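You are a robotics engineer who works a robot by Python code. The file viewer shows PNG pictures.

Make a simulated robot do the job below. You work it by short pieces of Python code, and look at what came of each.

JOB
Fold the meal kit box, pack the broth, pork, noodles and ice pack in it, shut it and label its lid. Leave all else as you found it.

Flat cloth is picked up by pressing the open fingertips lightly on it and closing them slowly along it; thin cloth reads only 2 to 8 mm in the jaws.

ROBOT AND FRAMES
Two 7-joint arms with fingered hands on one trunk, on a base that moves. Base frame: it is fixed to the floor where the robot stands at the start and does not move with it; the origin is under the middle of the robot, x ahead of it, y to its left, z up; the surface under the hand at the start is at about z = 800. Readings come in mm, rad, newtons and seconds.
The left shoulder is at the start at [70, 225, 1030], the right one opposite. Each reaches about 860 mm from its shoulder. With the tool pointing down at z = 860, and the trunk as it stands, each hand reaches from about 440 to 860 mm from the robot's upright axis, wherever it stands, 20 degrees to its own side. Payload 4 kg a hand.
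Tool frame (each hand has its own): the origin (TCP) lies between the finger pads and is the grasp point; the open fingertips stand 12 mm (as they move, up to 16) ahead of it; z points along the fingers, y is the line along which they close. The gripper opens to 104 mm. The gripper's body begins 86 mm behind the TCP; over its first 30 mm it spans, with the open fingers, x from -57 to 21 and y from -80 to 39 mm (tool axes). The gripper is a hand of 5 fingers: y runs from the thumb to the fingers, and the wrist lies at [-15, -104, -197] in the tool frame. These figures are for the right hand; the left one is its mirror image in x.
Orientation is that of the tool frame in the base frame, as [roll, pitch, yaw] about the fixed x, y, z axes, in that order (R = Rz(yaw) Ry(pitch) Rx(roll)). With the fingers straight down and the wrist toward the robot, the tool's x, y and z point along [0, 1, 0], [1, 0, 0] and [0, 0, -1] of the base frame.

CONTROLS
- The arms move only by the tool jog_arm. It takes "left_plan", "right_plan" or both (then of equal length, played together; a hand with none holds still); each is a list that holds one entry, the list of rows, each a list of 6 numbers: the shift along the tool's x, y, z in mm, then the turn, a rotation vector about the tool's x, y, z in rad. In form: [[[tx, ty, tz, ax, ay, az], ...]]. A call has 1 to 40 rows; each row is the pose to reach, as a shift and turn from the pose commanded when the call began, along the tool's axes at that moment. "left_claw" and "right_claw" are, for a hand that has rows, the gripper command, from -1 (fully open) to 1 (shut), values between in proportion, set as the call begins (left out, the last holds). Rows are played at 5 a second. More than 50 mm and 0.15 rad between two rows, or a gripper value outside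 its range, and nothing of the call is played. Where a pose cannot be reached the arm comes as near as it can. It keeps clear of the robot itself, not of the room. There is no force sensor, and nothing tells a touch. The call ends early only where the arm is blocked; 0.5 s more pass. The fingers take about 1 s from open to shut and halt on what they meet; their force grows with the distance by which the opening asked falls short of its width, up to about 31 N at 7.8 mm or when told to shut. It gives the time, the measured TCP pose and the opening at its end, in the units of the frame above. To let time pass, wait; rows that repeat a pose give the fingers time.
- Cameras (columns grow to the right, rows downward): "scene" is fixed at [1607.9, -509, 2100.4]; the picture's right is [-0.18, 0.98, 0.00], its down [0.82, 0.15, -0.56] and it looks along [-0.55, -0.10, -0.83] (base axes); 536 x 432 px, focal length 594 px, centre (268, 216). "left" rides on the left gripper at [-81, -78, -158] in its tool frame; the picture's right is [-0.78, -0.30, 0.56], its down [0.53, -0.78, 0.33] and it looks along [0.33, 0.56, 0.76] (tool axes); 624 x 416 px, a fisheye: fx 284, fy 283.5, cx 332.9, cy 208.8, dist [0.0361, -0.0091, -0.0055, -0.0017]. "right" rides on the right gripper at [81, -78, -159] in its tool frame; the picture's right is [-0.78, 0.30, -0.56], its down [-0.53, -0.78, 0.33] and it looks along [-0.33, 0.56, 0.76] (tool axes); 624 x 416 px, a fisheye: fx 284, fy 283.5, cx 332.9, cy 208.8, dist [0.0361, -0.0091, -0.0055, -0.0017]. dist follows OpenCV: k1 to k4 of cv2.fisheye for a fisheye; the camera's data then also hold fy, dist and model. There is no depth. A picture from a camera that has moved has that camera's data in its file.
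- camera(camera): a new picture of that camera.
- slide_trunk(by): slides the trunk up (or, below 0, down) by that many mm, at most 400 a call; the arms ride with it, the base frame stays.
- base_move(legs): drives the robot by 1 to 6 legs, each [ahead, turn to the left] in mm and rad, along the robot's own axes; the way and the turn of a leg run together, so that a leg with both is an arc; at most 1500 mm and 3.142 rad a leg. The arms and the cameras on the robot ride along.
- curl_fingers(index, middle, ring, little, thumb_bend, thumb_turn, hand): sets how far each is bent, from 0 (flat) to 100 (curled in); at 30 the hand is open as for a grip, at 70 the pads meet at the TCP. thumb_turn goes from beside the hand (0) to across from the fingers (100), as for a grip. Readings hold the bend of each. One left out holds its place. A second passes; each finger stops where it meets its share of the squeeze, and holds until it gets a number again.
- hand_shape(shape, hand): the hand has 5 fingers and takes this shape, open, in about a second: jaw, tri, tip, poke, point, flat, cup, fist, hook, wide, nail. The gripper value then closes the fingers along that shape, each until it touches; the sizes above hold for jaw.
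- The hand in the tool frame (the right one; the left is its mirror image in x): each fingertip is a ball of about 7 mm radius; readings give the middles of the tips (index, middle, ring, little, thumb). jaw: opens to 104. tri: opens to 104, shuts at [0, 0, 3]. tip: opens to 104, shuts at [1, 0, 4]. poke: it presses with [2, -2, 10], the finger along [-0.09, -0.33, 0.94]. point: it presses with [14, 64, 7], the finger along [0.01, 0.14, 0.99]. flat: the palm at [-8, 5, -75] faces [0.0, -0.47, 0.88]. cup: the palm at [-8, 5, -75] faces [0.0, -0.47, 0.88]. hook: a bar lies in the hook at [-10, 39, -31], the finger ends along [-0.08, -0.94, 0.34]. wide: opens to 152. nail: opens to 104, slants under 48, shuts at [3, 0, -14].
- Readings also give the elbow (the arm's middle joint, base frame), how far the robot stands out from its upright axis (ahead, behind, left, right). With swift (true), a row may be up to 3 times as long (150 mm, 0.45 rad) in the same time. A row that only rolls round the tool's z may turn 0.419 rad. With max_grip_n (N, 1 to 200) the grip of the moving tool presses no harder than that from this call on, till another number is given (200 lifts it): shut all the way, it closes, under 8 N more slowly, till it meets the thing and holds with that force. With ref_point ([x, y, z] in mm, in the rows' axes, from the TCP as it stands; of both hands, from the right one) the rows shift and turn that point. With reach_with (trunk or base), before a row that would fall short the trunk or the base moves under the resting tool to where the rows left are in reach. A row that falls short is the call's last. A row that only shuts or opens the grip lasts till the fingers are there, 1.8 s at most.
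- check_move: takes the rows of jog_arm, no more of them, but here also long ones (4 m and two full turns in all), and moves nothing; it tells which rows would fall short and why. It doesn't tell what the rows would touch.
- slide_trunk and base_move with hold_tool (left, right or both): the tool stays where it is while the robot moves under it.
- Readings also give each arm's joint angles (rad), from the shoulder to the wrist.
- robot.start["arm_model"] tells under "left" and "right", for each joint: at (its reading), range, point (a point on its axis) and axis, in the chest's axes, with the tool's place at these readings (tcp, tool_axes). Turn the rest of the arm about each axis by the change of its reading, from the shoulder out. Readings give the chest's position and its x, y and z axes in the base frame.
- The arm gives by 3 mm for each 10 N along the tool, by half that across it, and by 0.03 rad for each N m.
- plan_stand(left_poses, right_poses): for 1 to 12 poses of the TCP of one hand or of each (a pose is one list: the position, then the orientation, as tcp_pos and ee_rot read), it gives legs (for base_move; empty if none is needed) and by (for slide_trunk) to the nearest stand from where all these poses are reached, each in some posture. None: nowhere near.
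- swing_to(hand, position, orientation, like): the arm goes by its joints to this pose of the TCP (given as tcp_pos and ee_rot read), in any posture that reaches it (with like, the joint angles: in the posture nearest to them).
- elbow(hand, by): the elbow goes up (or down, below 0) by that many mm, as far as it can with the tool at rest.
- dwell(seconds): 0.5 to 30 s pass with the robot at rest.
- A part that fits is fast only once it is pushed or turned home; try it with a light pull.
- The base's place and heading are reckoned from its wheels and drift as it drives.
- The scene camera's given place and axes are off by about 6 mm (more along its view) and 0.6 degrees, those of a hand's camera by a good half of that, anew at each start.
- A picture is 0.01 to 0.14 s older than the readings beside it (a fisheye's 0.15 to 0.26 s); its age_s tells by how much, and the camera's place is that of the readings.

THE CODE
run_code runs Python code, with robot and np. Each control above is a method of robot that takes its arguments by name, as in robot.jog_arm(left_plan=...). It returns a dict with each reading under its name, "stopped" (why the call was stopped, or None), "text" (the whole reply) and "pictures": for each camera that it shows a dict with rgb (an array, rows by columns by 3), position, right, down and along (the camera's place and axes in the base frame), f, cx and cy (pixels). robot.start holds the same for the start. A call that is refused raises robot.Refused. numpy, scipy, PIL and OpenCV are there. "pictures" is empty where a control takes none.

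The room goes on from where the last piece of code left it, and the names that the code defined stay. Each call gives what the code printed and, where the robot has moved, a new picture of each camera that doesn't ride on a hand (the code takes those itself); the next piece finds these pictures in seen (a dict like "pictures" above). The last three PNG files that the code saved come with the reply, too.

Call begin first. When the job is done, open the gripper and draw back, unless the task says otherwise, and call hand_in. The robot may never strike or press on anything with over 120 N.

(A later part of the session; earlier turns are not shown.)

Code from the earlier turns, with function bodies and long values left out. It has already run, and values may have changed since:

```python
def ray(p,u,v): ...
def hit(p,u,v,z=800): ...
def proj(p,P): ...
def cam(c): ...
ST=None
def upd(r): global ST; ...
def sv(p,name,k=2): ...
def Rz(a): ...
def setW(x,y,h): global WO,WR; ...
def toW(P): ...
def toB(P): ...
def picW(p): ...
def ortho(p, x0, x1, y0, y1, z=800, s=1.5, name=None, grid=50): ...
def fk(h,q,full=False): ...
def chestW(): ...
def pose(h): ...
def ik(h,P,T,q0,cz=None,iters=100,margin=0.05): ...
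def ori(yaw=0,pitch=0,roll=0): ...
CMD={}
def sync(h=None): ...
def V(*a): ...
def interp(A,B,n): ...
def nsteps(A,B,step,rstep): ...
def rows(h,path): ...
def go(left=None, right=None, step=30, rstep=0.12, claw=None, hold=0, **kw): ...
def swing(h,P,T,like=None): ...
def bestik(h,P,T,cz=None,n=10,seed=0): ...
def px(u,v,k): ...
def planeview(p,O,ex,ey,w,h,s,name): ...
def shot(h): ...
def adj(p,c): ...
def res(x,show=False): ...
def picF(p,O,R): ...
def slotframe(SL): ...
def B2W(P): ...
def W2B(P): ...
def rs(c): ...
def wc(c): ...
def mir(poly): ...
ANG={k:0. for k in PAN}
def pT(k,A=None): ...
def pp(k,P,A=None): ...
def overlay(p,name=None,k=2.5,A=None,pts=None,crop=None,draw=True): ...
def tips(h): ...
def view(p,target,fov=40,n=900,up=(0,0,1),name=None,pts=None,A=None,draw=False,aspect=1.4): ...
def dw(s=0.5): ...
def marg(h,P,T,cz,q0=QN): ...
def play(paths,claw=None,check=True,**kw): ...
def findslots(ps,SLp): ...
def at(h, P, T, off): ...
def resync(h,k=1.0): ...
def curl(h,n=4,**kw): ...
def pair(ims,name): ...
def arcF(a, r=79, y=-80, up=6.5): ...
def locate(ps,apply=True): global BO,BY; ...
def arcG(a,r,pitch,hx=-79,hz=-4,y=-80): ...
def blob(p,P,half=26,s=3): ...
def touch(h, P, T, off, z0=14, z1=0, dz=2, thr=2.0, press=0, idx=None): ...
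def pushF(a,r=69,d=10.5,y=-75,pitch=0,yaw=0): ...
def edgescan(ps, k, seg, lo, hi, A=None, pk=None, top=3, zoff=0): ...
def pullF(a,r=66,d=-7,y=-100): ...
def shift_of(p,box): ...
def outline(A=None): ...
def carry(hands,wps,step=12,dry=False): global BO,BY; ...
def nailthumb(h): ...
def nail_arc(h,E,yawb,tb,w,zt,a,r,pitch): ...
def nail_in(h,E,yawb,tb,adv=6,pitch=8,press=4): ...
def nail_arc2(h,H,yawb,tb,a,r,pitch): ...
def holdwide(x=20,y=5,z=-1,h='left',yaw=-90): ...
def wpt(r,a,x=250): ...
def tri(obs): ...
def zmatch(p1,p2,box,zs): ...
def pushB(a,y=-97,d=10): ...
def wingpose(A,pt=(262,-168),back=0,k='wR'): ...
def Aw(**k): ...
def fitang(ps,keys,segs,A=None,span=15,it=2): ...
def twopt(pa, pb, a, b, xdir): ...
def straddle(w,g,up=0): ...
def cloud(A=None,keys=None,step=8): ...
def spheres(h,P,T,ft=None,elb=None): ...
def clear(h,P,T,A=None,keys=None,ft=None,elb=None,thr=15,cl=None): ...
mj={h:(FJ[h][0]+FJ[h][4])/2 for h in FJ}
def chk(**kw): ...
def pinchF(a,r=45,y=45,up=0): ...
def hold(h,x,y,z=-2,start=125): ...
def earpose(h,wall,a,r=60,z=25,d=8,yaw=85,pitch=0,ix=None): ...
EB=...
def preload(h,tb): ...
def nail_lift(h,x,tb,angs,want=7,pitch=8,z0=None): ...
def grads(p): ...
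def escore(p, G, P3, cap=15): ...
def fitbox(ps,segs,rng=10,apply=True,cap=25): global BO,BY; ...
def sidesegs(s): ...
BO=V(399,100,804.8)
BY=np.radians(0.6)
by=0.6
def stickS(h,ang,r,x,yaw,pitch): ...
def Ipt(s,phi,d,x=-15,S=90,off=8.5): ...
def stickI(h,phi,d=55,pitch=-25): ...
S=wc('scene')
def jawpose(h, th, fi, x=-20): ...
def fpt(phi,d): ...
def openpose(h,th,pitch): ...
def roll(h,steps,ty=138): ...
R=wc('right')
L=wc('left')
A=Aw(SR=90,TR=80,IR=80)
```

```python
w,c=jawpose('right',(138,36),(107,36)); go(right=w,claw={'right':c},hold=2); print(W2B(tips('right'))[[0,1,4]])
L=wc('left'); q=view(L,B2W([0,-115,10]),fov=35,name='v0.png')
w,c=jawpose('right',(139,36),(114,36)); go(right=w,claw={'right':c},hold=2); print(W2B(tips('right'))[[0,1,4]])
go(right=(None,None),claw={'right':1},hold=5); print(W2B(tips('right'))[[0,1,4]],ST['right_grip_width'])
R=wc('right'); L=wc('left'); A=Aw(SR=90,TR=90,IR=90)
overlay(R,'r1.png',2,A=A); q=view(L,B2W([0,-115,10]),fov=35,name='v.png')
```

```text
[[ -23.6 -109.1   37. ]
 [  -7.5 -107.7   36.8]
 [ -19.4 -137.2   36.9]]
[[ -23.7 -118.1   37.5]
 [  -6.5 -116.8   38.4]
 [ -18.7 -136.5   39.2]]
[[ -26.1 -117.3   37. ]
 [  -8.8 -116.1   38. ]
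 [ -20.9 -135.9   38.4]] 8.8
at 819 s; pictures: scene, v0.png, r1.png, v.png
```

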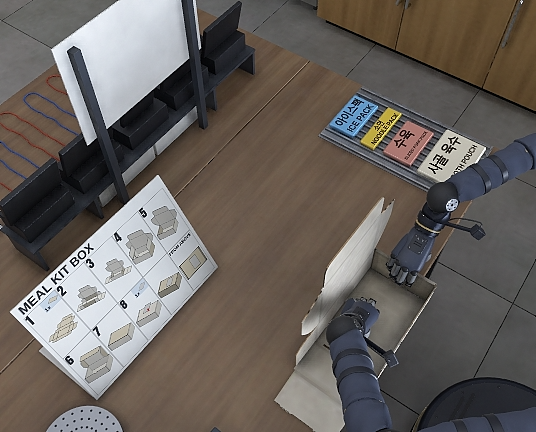

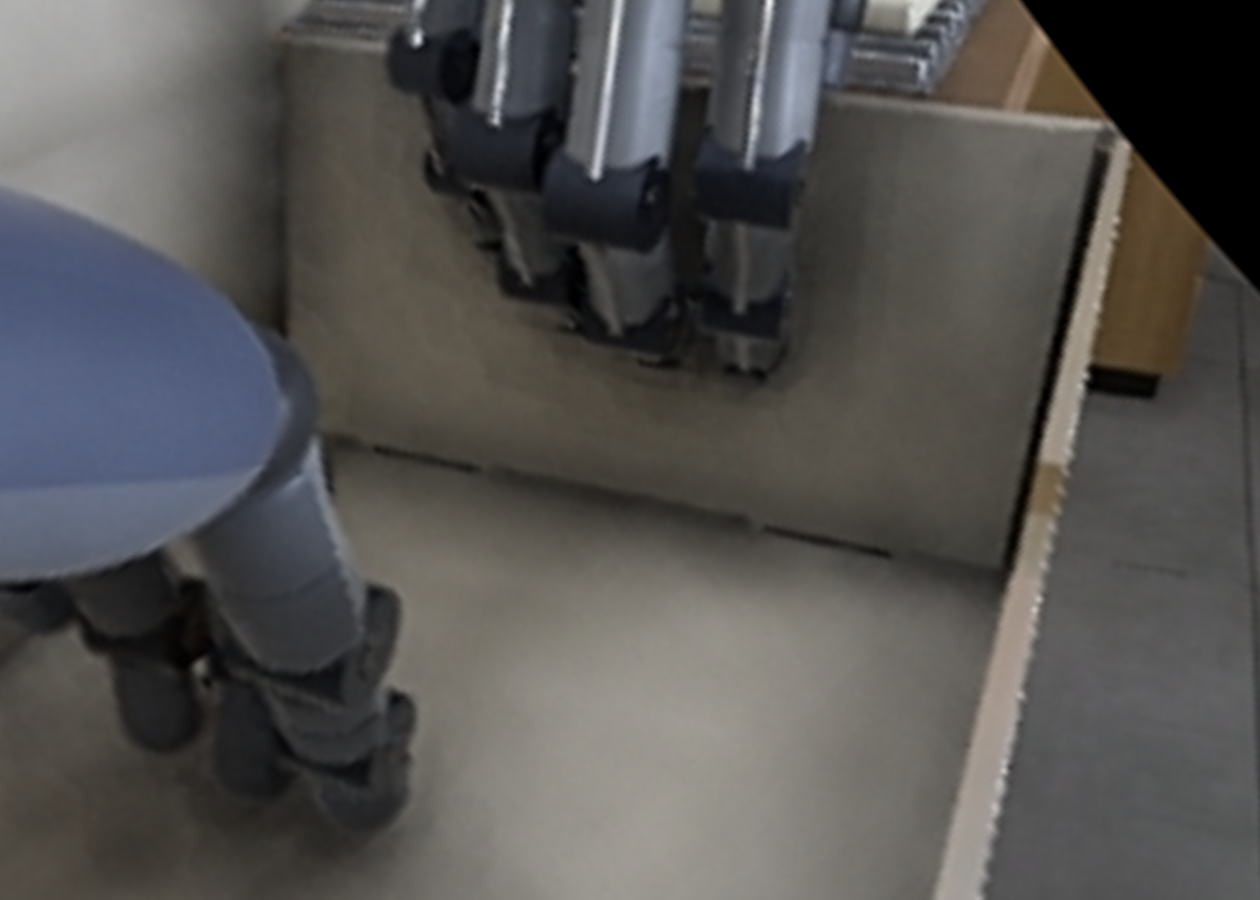

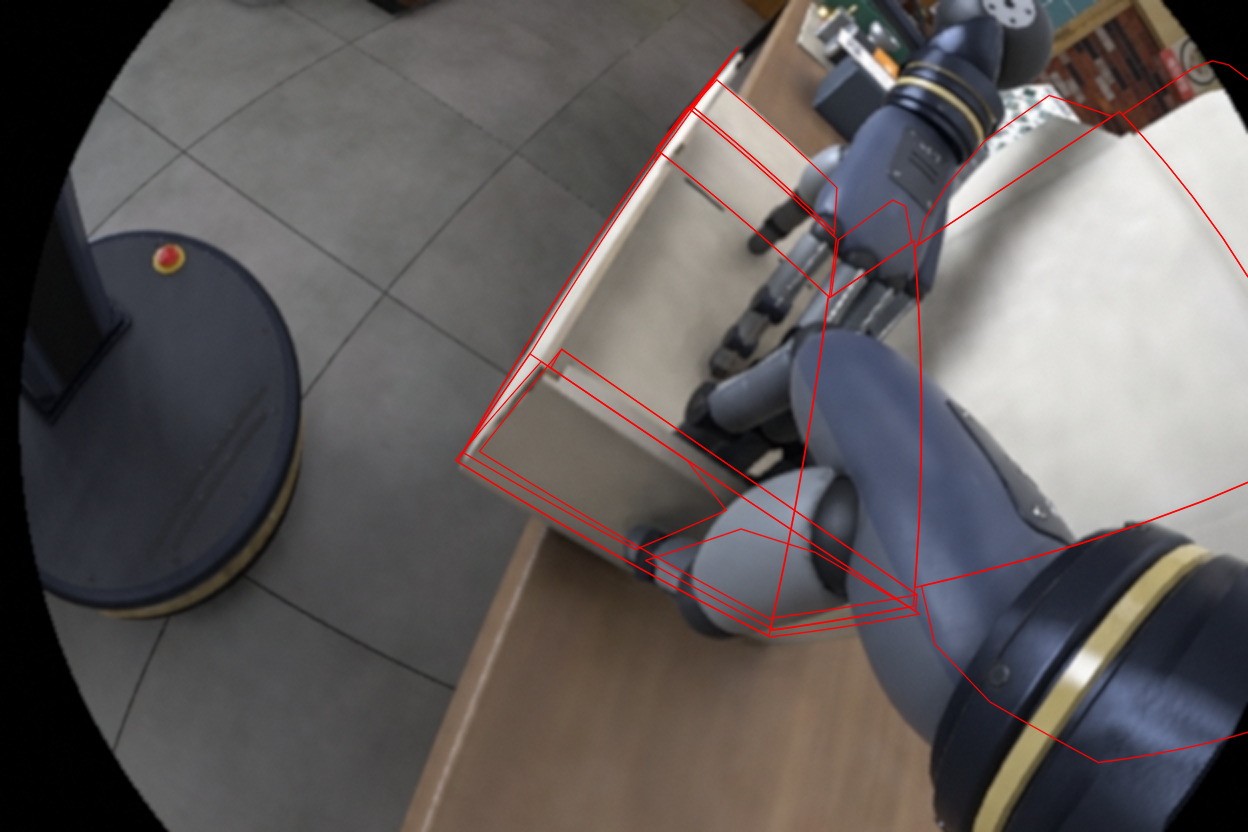

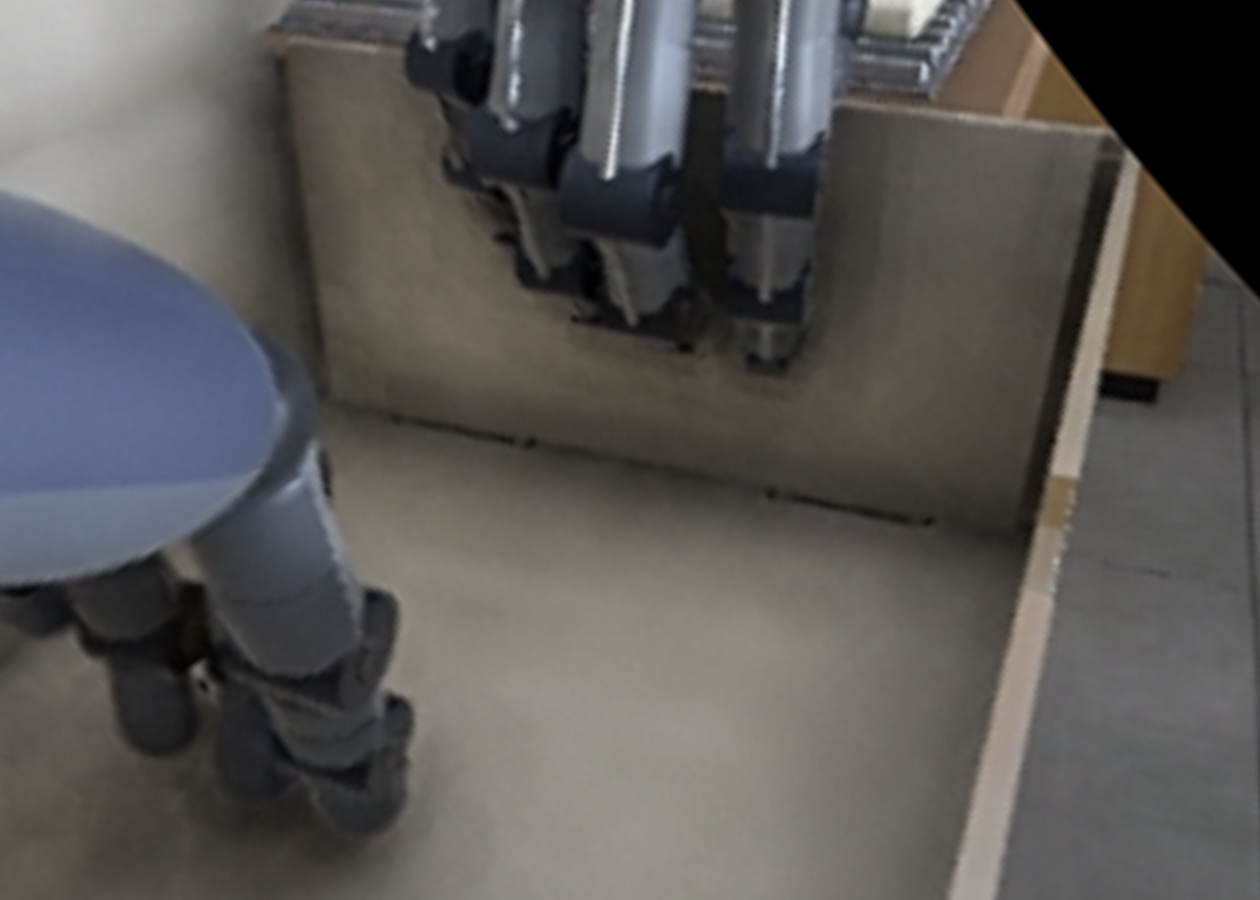

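```python
go(right=(None,None),claw={'right':0.6},hold=5)
L=wc('left'); q=view(L,B2W([0,-115,10]),fov=35,name='v0.png')
go(right=(None,None),claw={'right':0.2},hold=4)
P,T=CMD['right']
go(right=[(P+V(0,0,75),None),(P+V(0,-90,110),ori(by+85,10))],step=20,hold=1)
R=wc('right'); L=wc('left'); S=wc('scene'); ANG.update(SR=90,TR=90,IR=90,F=85,B=89)
overlay(R,'r1.png',2); q=view(L,B2W([0,-115,10]),fov=35,name='v.png')
edgescan([S,R],'F',[(-163,-15),(-163,-110)],70,110)
edgescan([S,R],'tuck',[(401,-95),(401,95)],75,100,pk='B')
```

```text
F [(89.0, 15.0), (85.0, 14.8), (93.0, 3.4)]
F [(86.0, 15.0), (90.0, 15.0), (99.0, 2.8)]
tuck [(88.5, 15.0), (97.5, 6.9), (98.5, 5.5)]
tuck [(86.0, 14.3), (83.0, 13.8), (94.5, 4.5)]
at 828 s; pictures: scene, v0.png, r1.png, v.png
```

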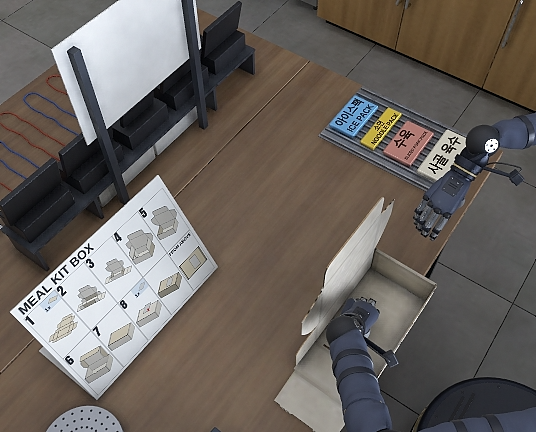

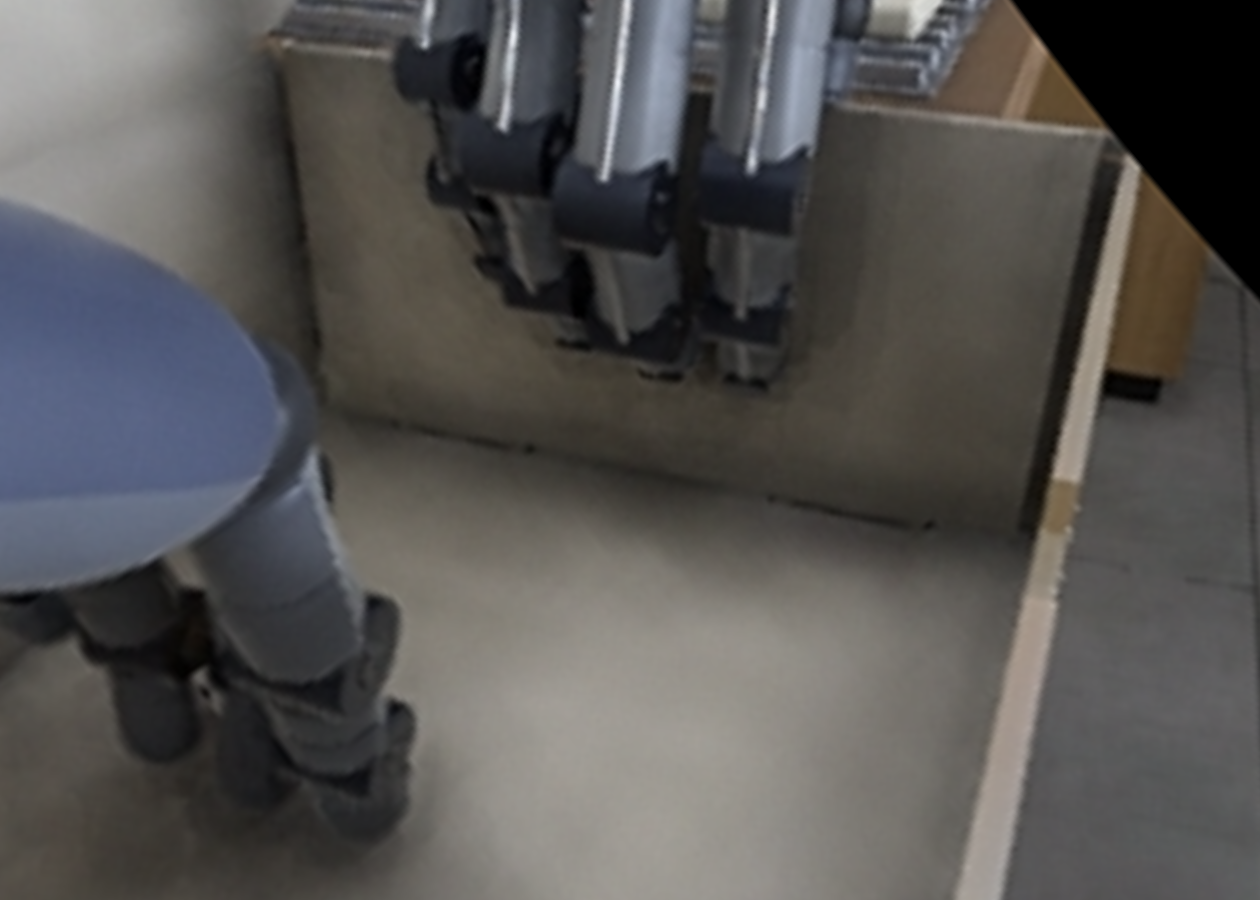

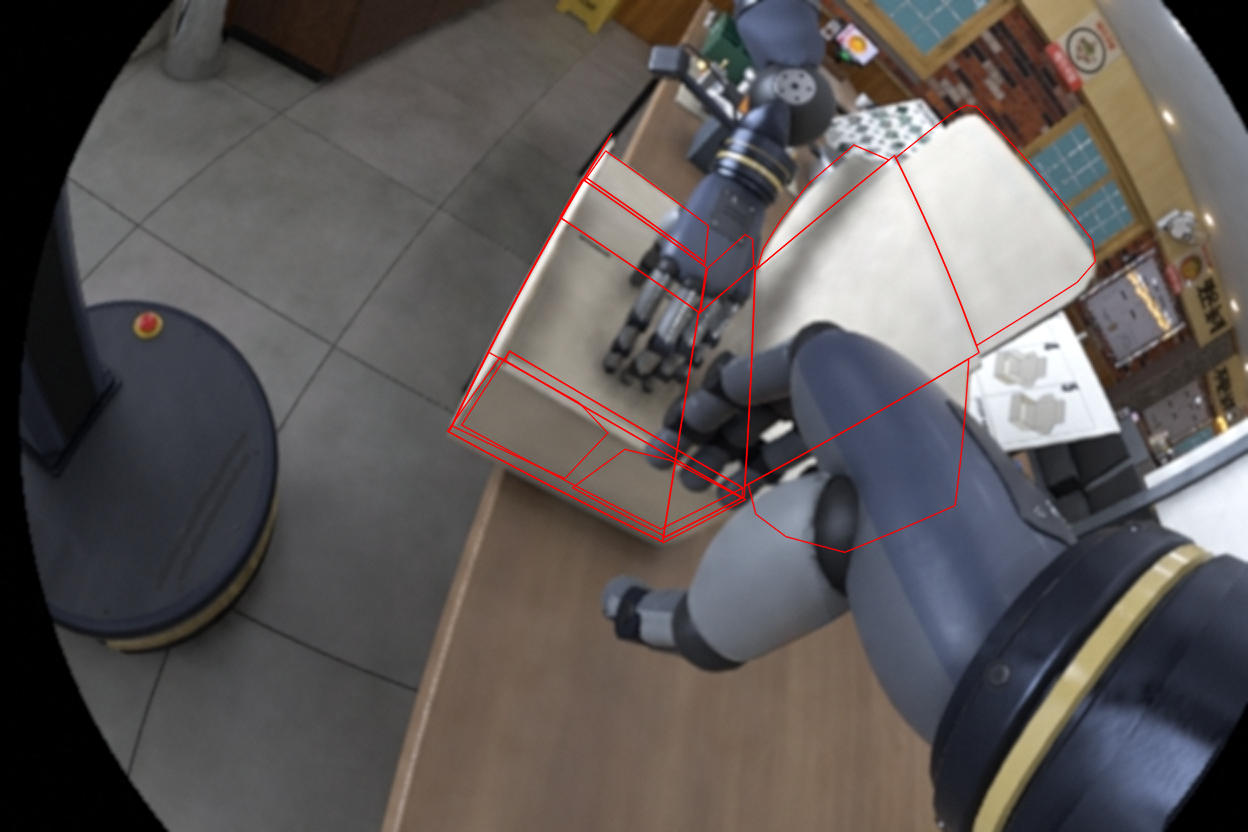

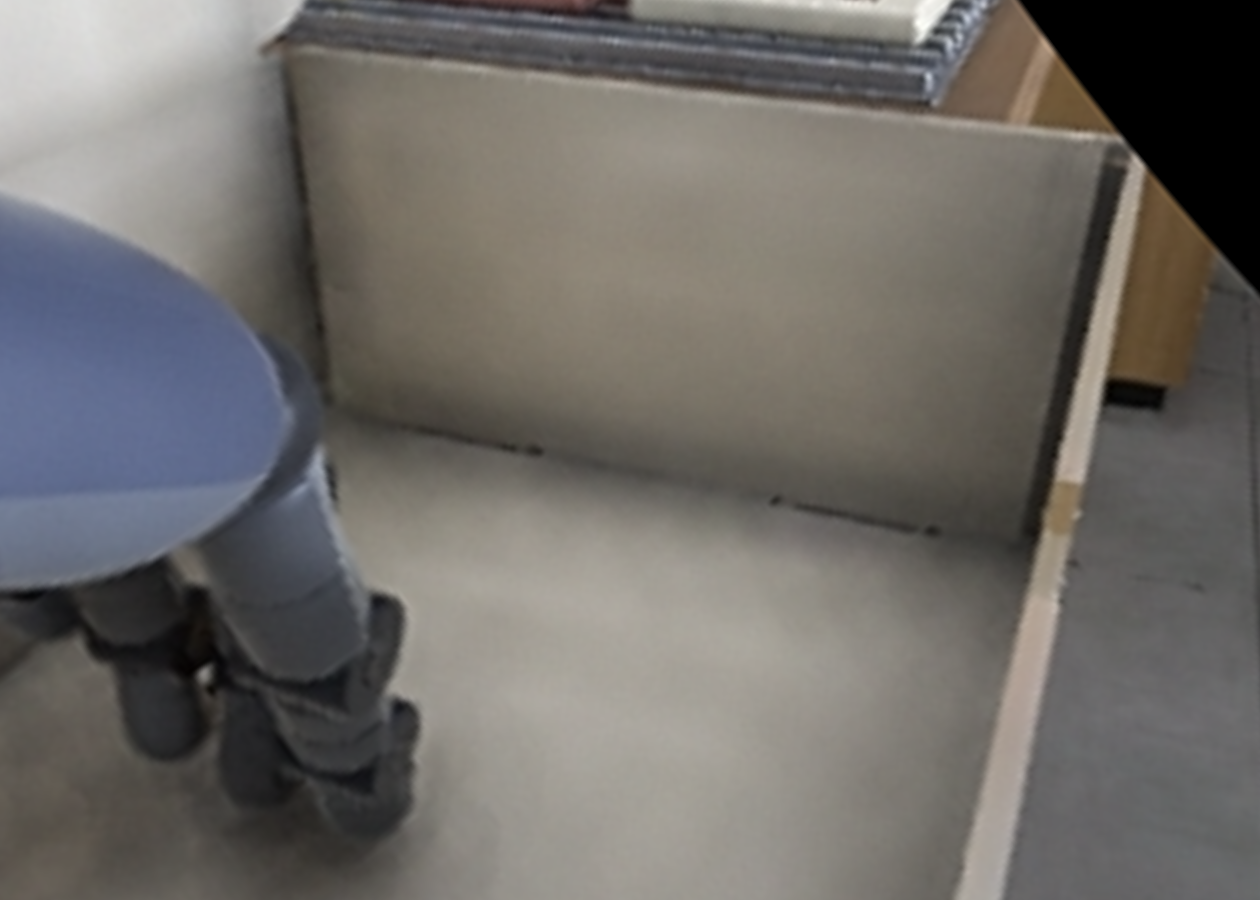

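```python
go(right=(V(430,-330,1000),ori(75,10)),step=25)
Th=ori(by-90,0,2)
go(left=at('left',B2W([10,52,18]),Th,mj['left']),step=10)
go(left=at('left',B2W([12,-40,18]),Th,mj['left']),step=15)
go(left=at('left',B2W([12,-110,18]),Th,mj['left']),step=10,hold=1)
S=wc('scene'); BO0=BO.copy(); BO=BO+V(0,-60,0); fitbox([S],sidesegs('L'),rng=14)
overlay(S,'s.png',4,crop=(230,130,530,430))
```

```text
left err [-3.1 -0.2  0.3] 0.006
left err [-2.7 -1.3  1.4] 0.008
fit [-1.  -6.  -0.5] score 17.7
box [398.1  34.  804.8] 0.15
at 837 s; pictures: scene, s.png
```

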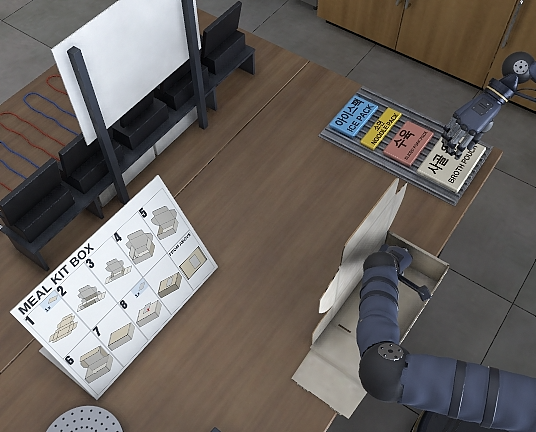

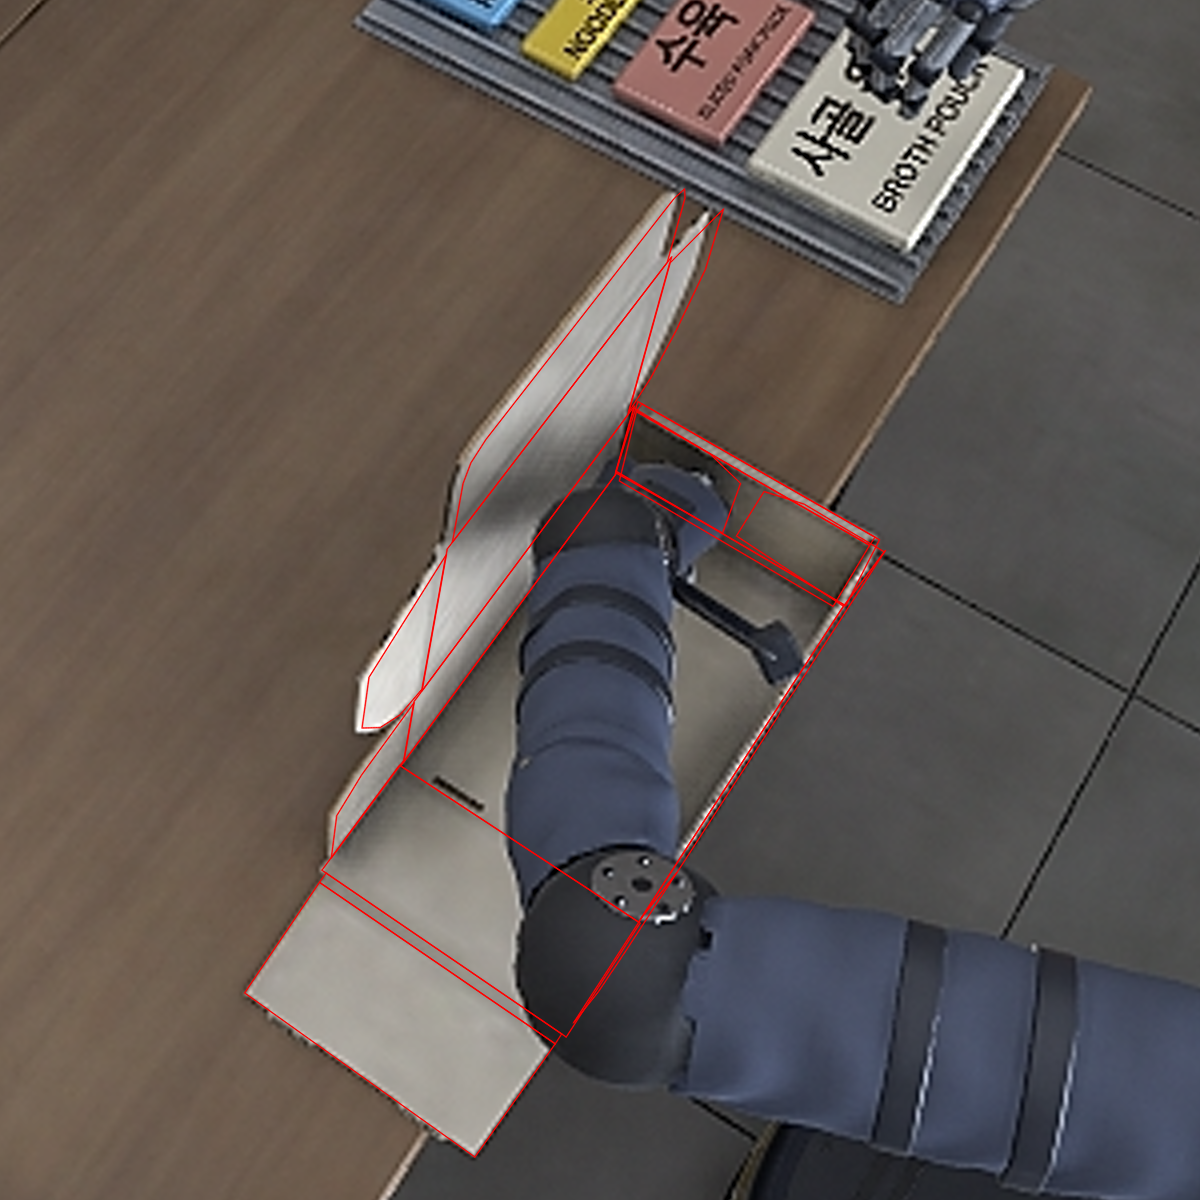

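```python
P,T=CMD['left']
go(left=(P+V(0,-100,0),None),step=10,hold=1)
BO=BO+V(0,-100,0)
P,T=CMD['left']
go(left=[(P+V(-15,40,0),None),(P+V(-30,50,115),None),(V(380,290,990),ori(-70,10))],step=25)
S=wc('scene'); L=wc('left'); fitbox([S],sidesegs('L'),rng=10); fitbox([L],sidesegs('L'),rng=8)
by=np.degrees(BY)
upd(robot.hand_shape(shape='flat',hand='left')); dw(1.0)
curl('left',index=0,middle=100,ring=100,little=100,thumb_bend=100); dw(0.5); ixL=np.array(ST['left_fingertips'][0]); print(ixL)
hold('right',5,-40,start=135)
S=wc('scene'); L=wc('left'); R=wc('right')
overlay(S,'s.png',4,crop=(230,110,530,410)); overlay(L,'l.png',2); overlay(R,'r.png',2)
```

```text
left err [-1.3 -2.8  0.6] 0.008
fit [-2.5 -2.  -1.1] score 15.0
box [395.6 -68.  804.8] -0.9
fit [5.5 0.5 1.2] score 19.9
box [401.1 -67.6 804.8] 0.3
[-12.2  98.5 -26.6]
right err [ 0.3 -0.2  6.6] 0.015
right [[4.4, 18.5, 5.0], [20.7, 17.6, 5.7], [7.2, -98.5, 4.5]]
at 858 s; pictures: scene, s.png, l.png, r.png
```

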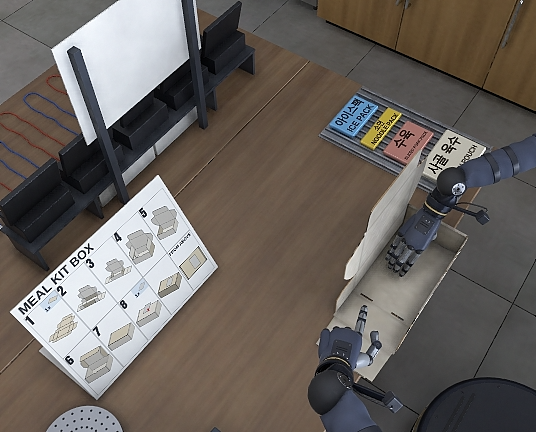

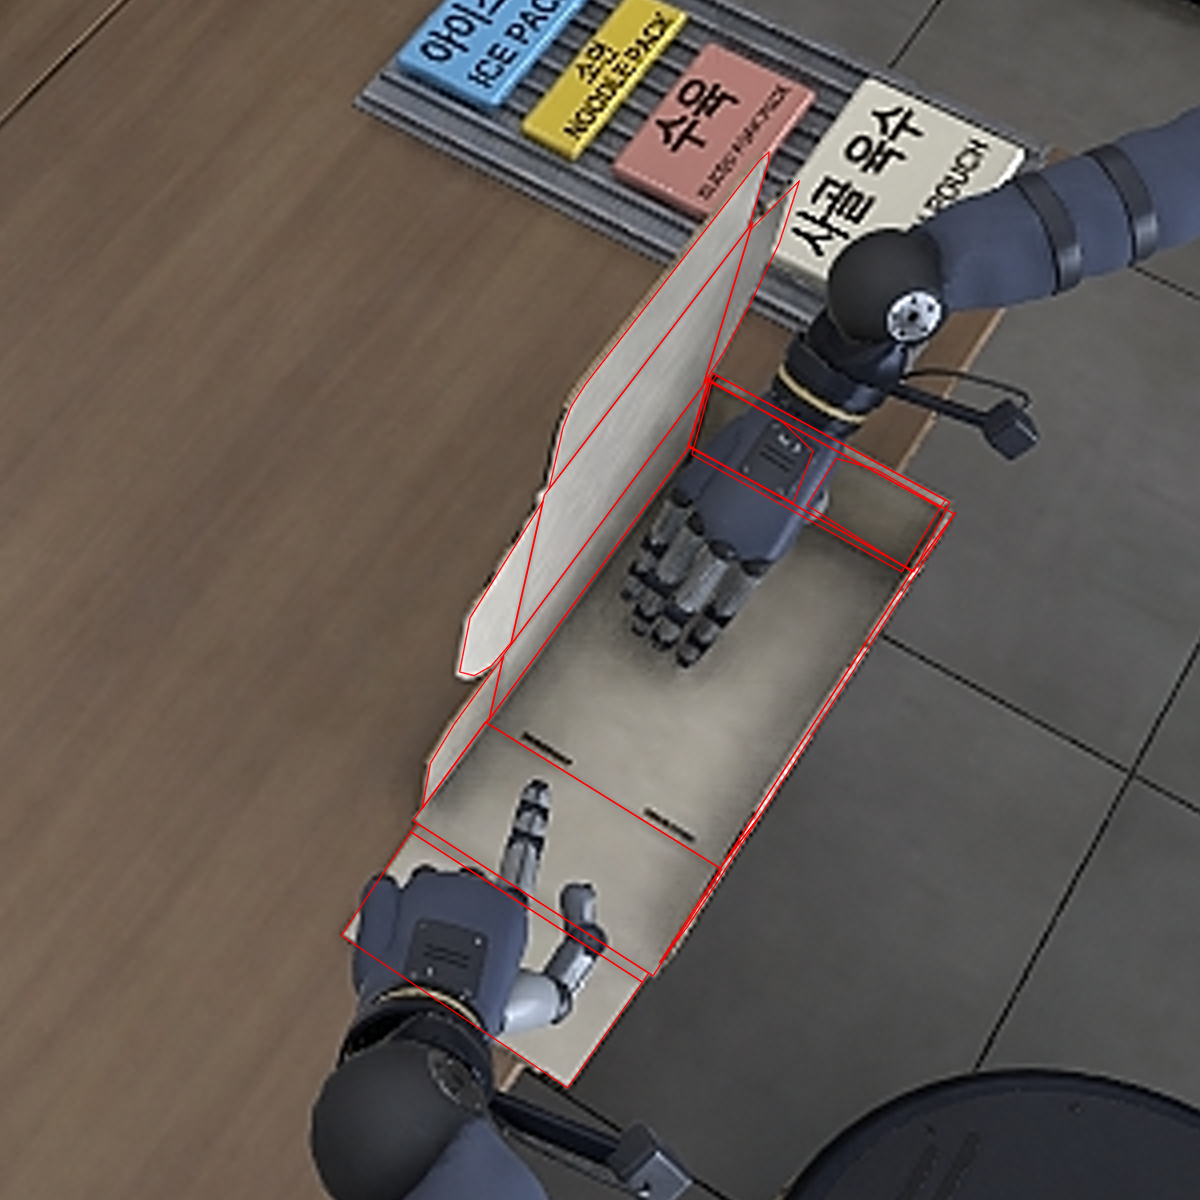

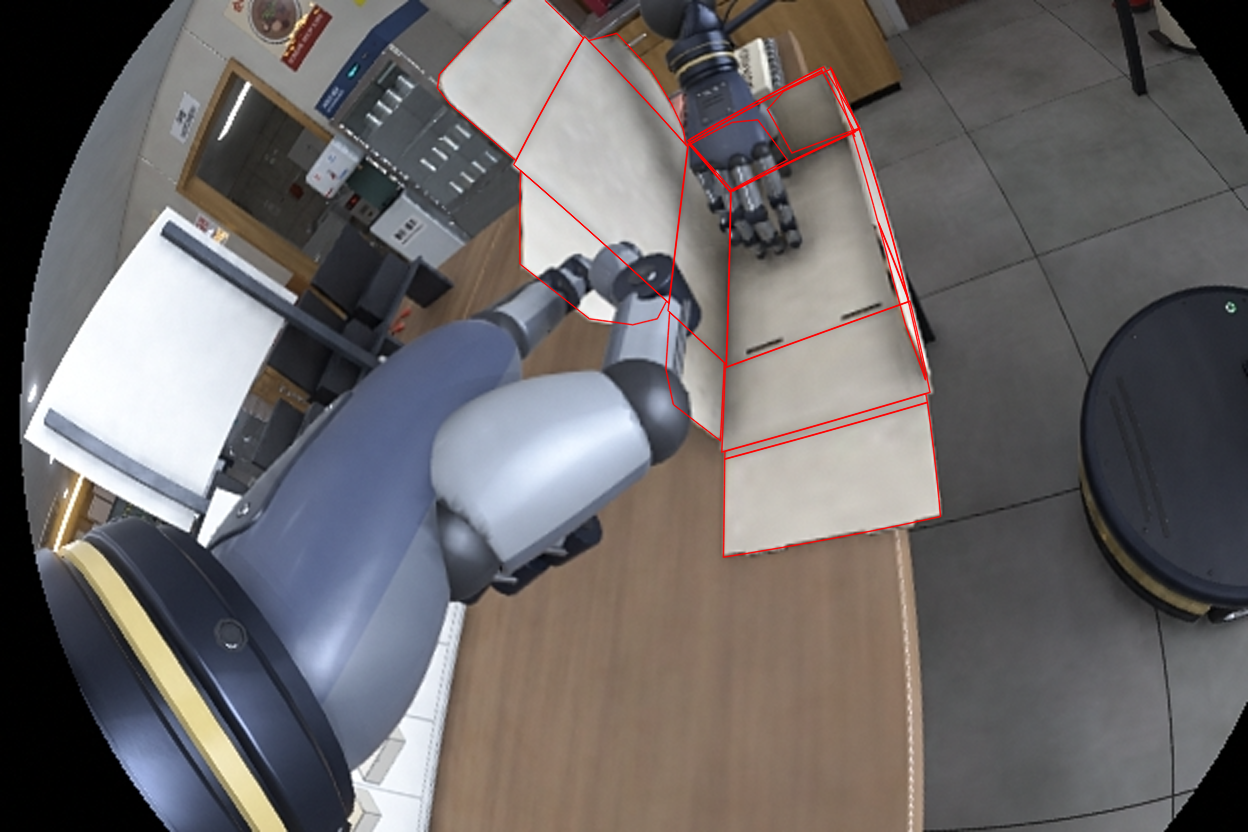

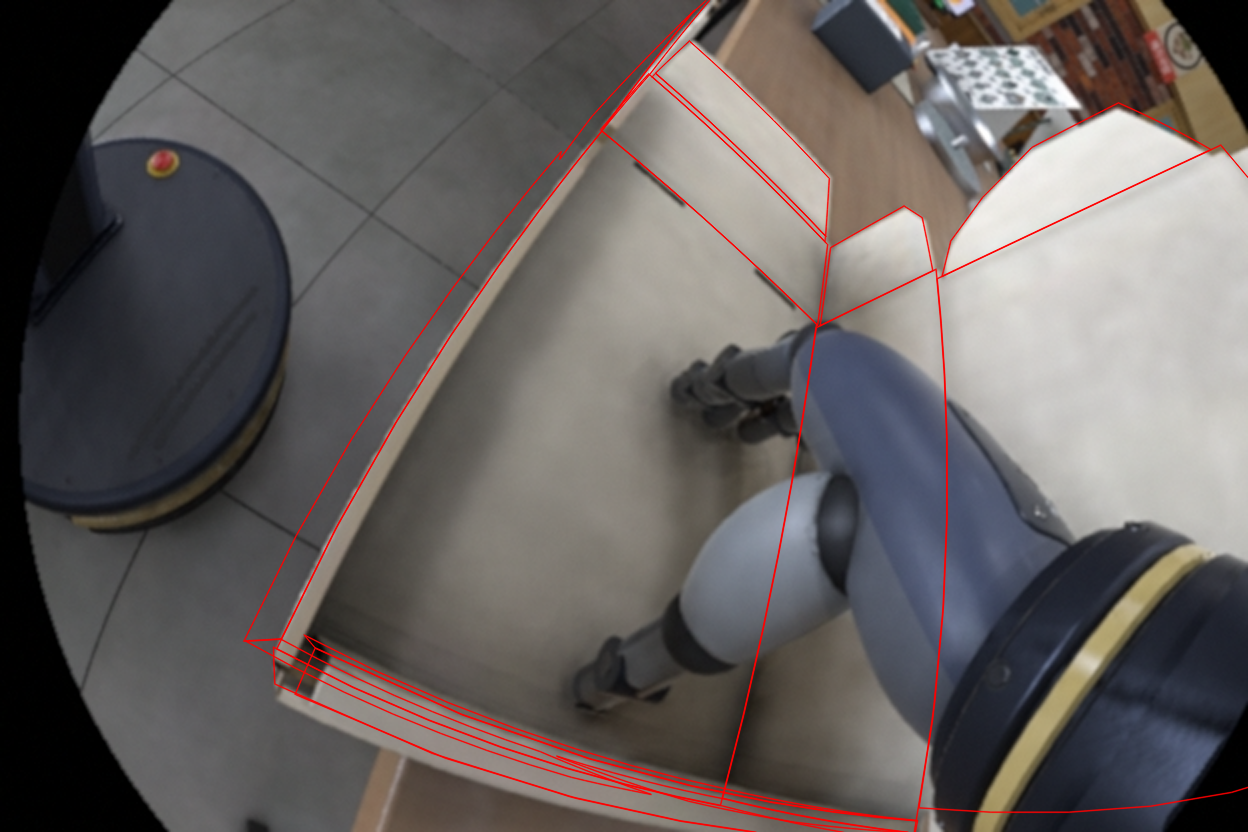

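```python
ANG.update(F=89,B=89); locate([S,L],False)
P,T=earpose('left','B',-14)
go(left=[(P+V(0,70,70),T),(P+V(0,45,0),T),(P,T)],step=25,hold=1); resync('left',0.7)
go(left=[earpose('left','B',a,yaw=y) for a,y in [(0,85),(20,85),(40,85),(60,83),(80,80),(95,78),(110,76),(126,75)]],step=12,hold=2)
go(left=[earpose('left','B',a,yaw=y) for a,y in [(105,76),(85,78),(65,80)]],step=12,hold=1)
T=ori(by-85,0)
go(left=[at('left',B2W([10,235,30]),T,ixL),at('left',B2W([-107,235,28]),T,ixL),earpose('left','F',-14)],step=22,hold=1); resync('left',0.7)
go(left=[earpose('left','F',a,yaw=y) for a,y in [(0,85),(20,85),(40,85),(60,85),(80,87),(95,90),(110,92),(126,94)]],step=12,hold=2)
go(left=[earpose('left','F',a,yaw=y) for a,y in [(105,92),(85,90),(65,90)]]+[at('left',B2W([-10,215,50]),ori(by-88,0),ixL)],step=12,hold=2)
R=wc('right'); L=wc('left'); S=wc('scene'); ANG.update(eFL=90,eBL=90)
edgescan([R,L,S],'eFL',EB['eFL'],60,120); edgescan([R,L,S],'eBL',EB['eBL'],60,120)
overlay(R,'r2.png',2); overlay(L,'l.png',2); overlay(S,'s.png',4,crop=(280,150,530,400))
```

```text
shift [-0.2 -1.1] turn -0.26 n 4 res 2.0
left err [-1.2 -1.9  2.2] 0.005
eFL [(94.0, 8.8), (83.0, 3.6)]
eFL [(84.0, 10.1), (94.0, 6.6), (111.0, 4.2)]
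eFL [(91.0, 7.2), (84.0, 6.2), (77.0, 3.7)]
eBL [(88.5, 9.6), (92.5, 7.4), (71.5, 2.2)]
eBL [(89.0, 9.5), (97.0, 7.4), (113.0, 6.1)]
eBL [(84.0, 6.8), (88.5, 4.7), (74.5, 2.8)]
at 879 s; pictures: scene, r2.png, l.png, s.png
```

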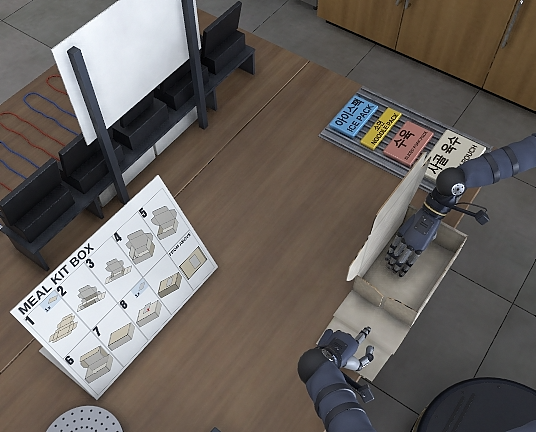

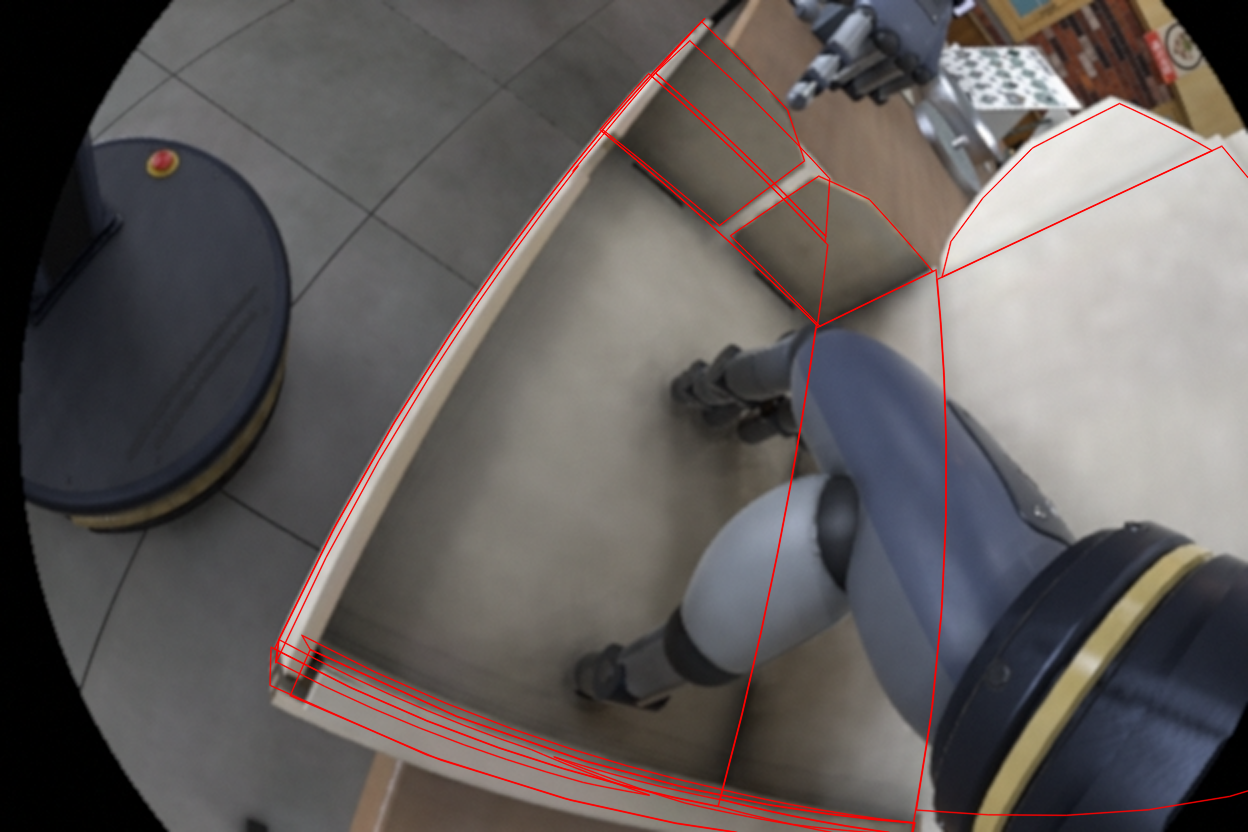

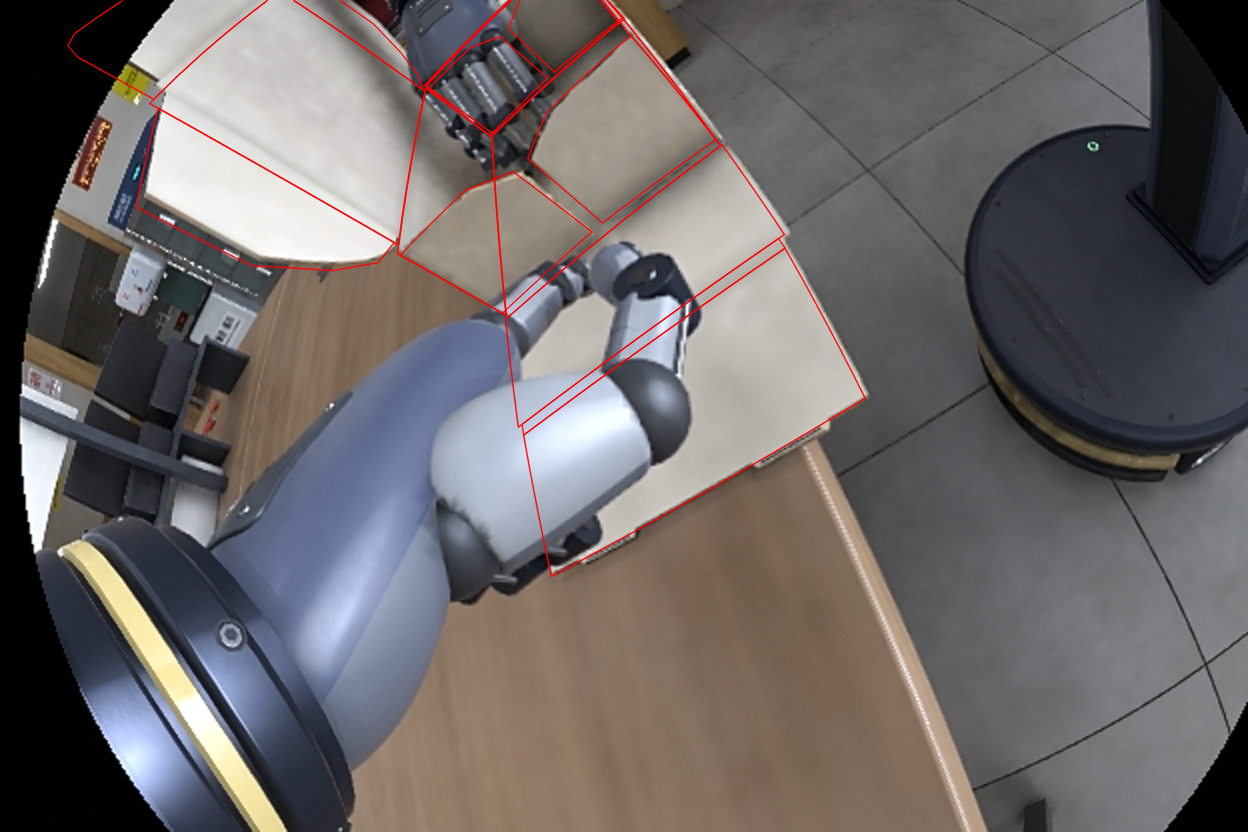

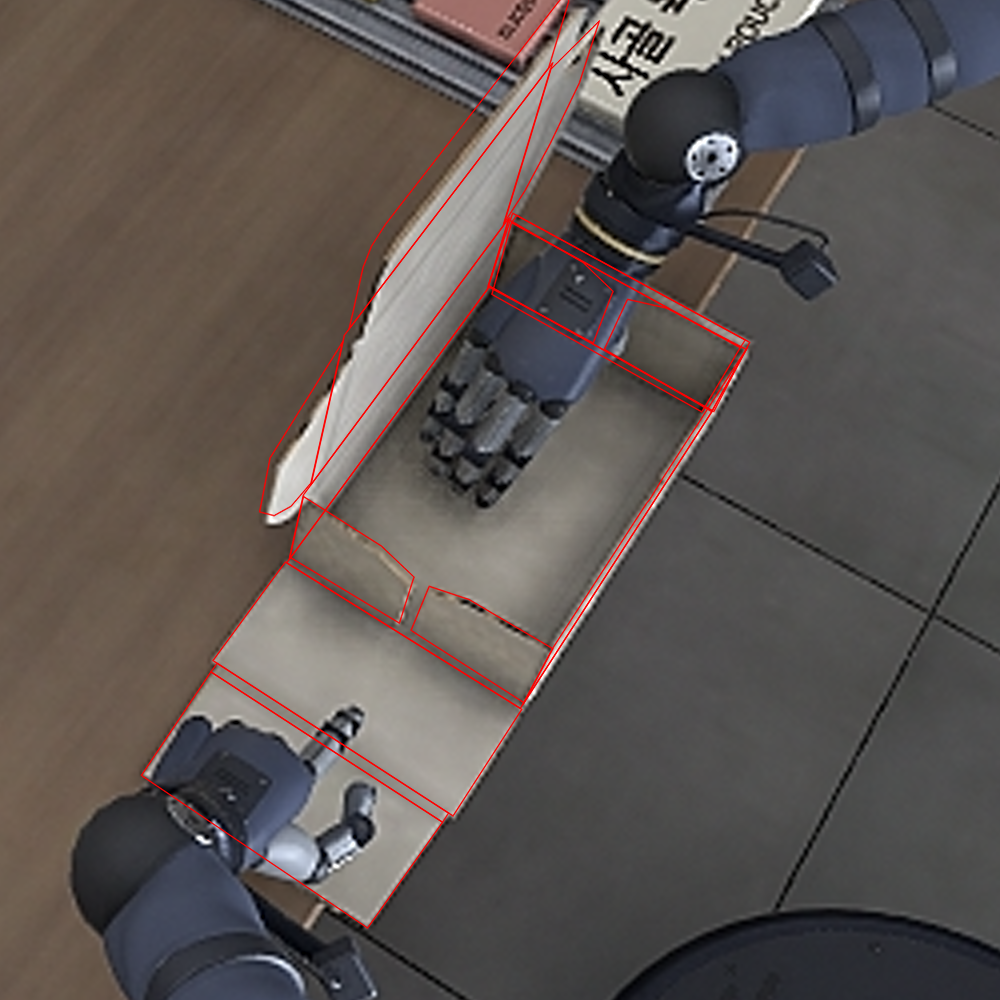

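```python
edgescan([S,R],'tuck',[(401,-95),(401,95)],80,100,pk='B'); ANG['B']=91
edgescan([S,R,L],'wL',[(198,167),(236,190),(295,190)],-15,20)
ortho(L,280,520,60,380,z=800.5,s=3,name='o.png',grid=20)
```

```text
tuck [(91.0, 15.0), (98.0, 8.2), (97.0, 8.0)]
tuck []
wL [(2.5, 15.0), (15.5, 12.4), (8.5, 10.4)]
wL [(0.0, 15.0), (12.5, 8.9), (5.5, 5.3)]
wL [(3.0, 15.0), (-4.0, 4.8), (-5.5, 4.6)]
at 879 s; pictures: o.png
```

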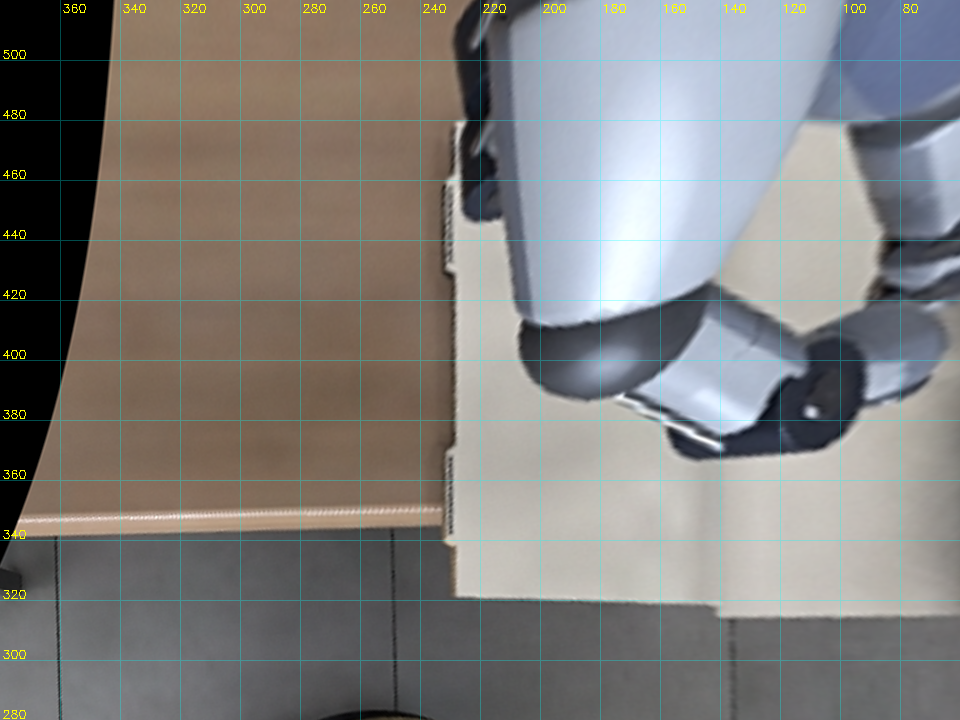

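```python
BO=B2W([0,-1.5,0])
T=ori(by-40,15)
go(left=[at('left',V(330,230,900),ori(by-60,10),ixL),at('left',V(280,255,880),T,ixL),at('left',V(278,250,783),T,ixL)],step=25,hold=1); resync('left',0.7)
go(left=stickS('left',-8,143,-63,40,15),step=12,hold=1); print(tips('left')[0])
go(left=[stickS('left',a,143,-63,40,15) for a in (0,8)]+[stickS('left',16,143,-58,40,15),stickS('left',25,142,-50,45,15)],step=12,hold=1)
L=wc('left'); overlay(L,'l.png',2,A=Aw(SL=20,TL=8,IL=8))
go(left=[stickS('left',32,140,-35,62,12),stickS('left',40,138,-15,80,10)]+[stickS('left',a,138,-15,85,8) for a in (50,60,66)],step=12,hold=1)
R=wc('right'); S=wc('scene'); A=Aw(SL=61,TL=9,IL=9); overlay(R,'r1.png',2,A=A); overlay(S,'s.png',4,crop=(280,150,530,400),A=A)
```

```text
left err [0.4 3.2 1. ] 0.003
[335.2 202.3 780.5]
at 896 s; pictures: scene, l.png, r1.png, s.png
```

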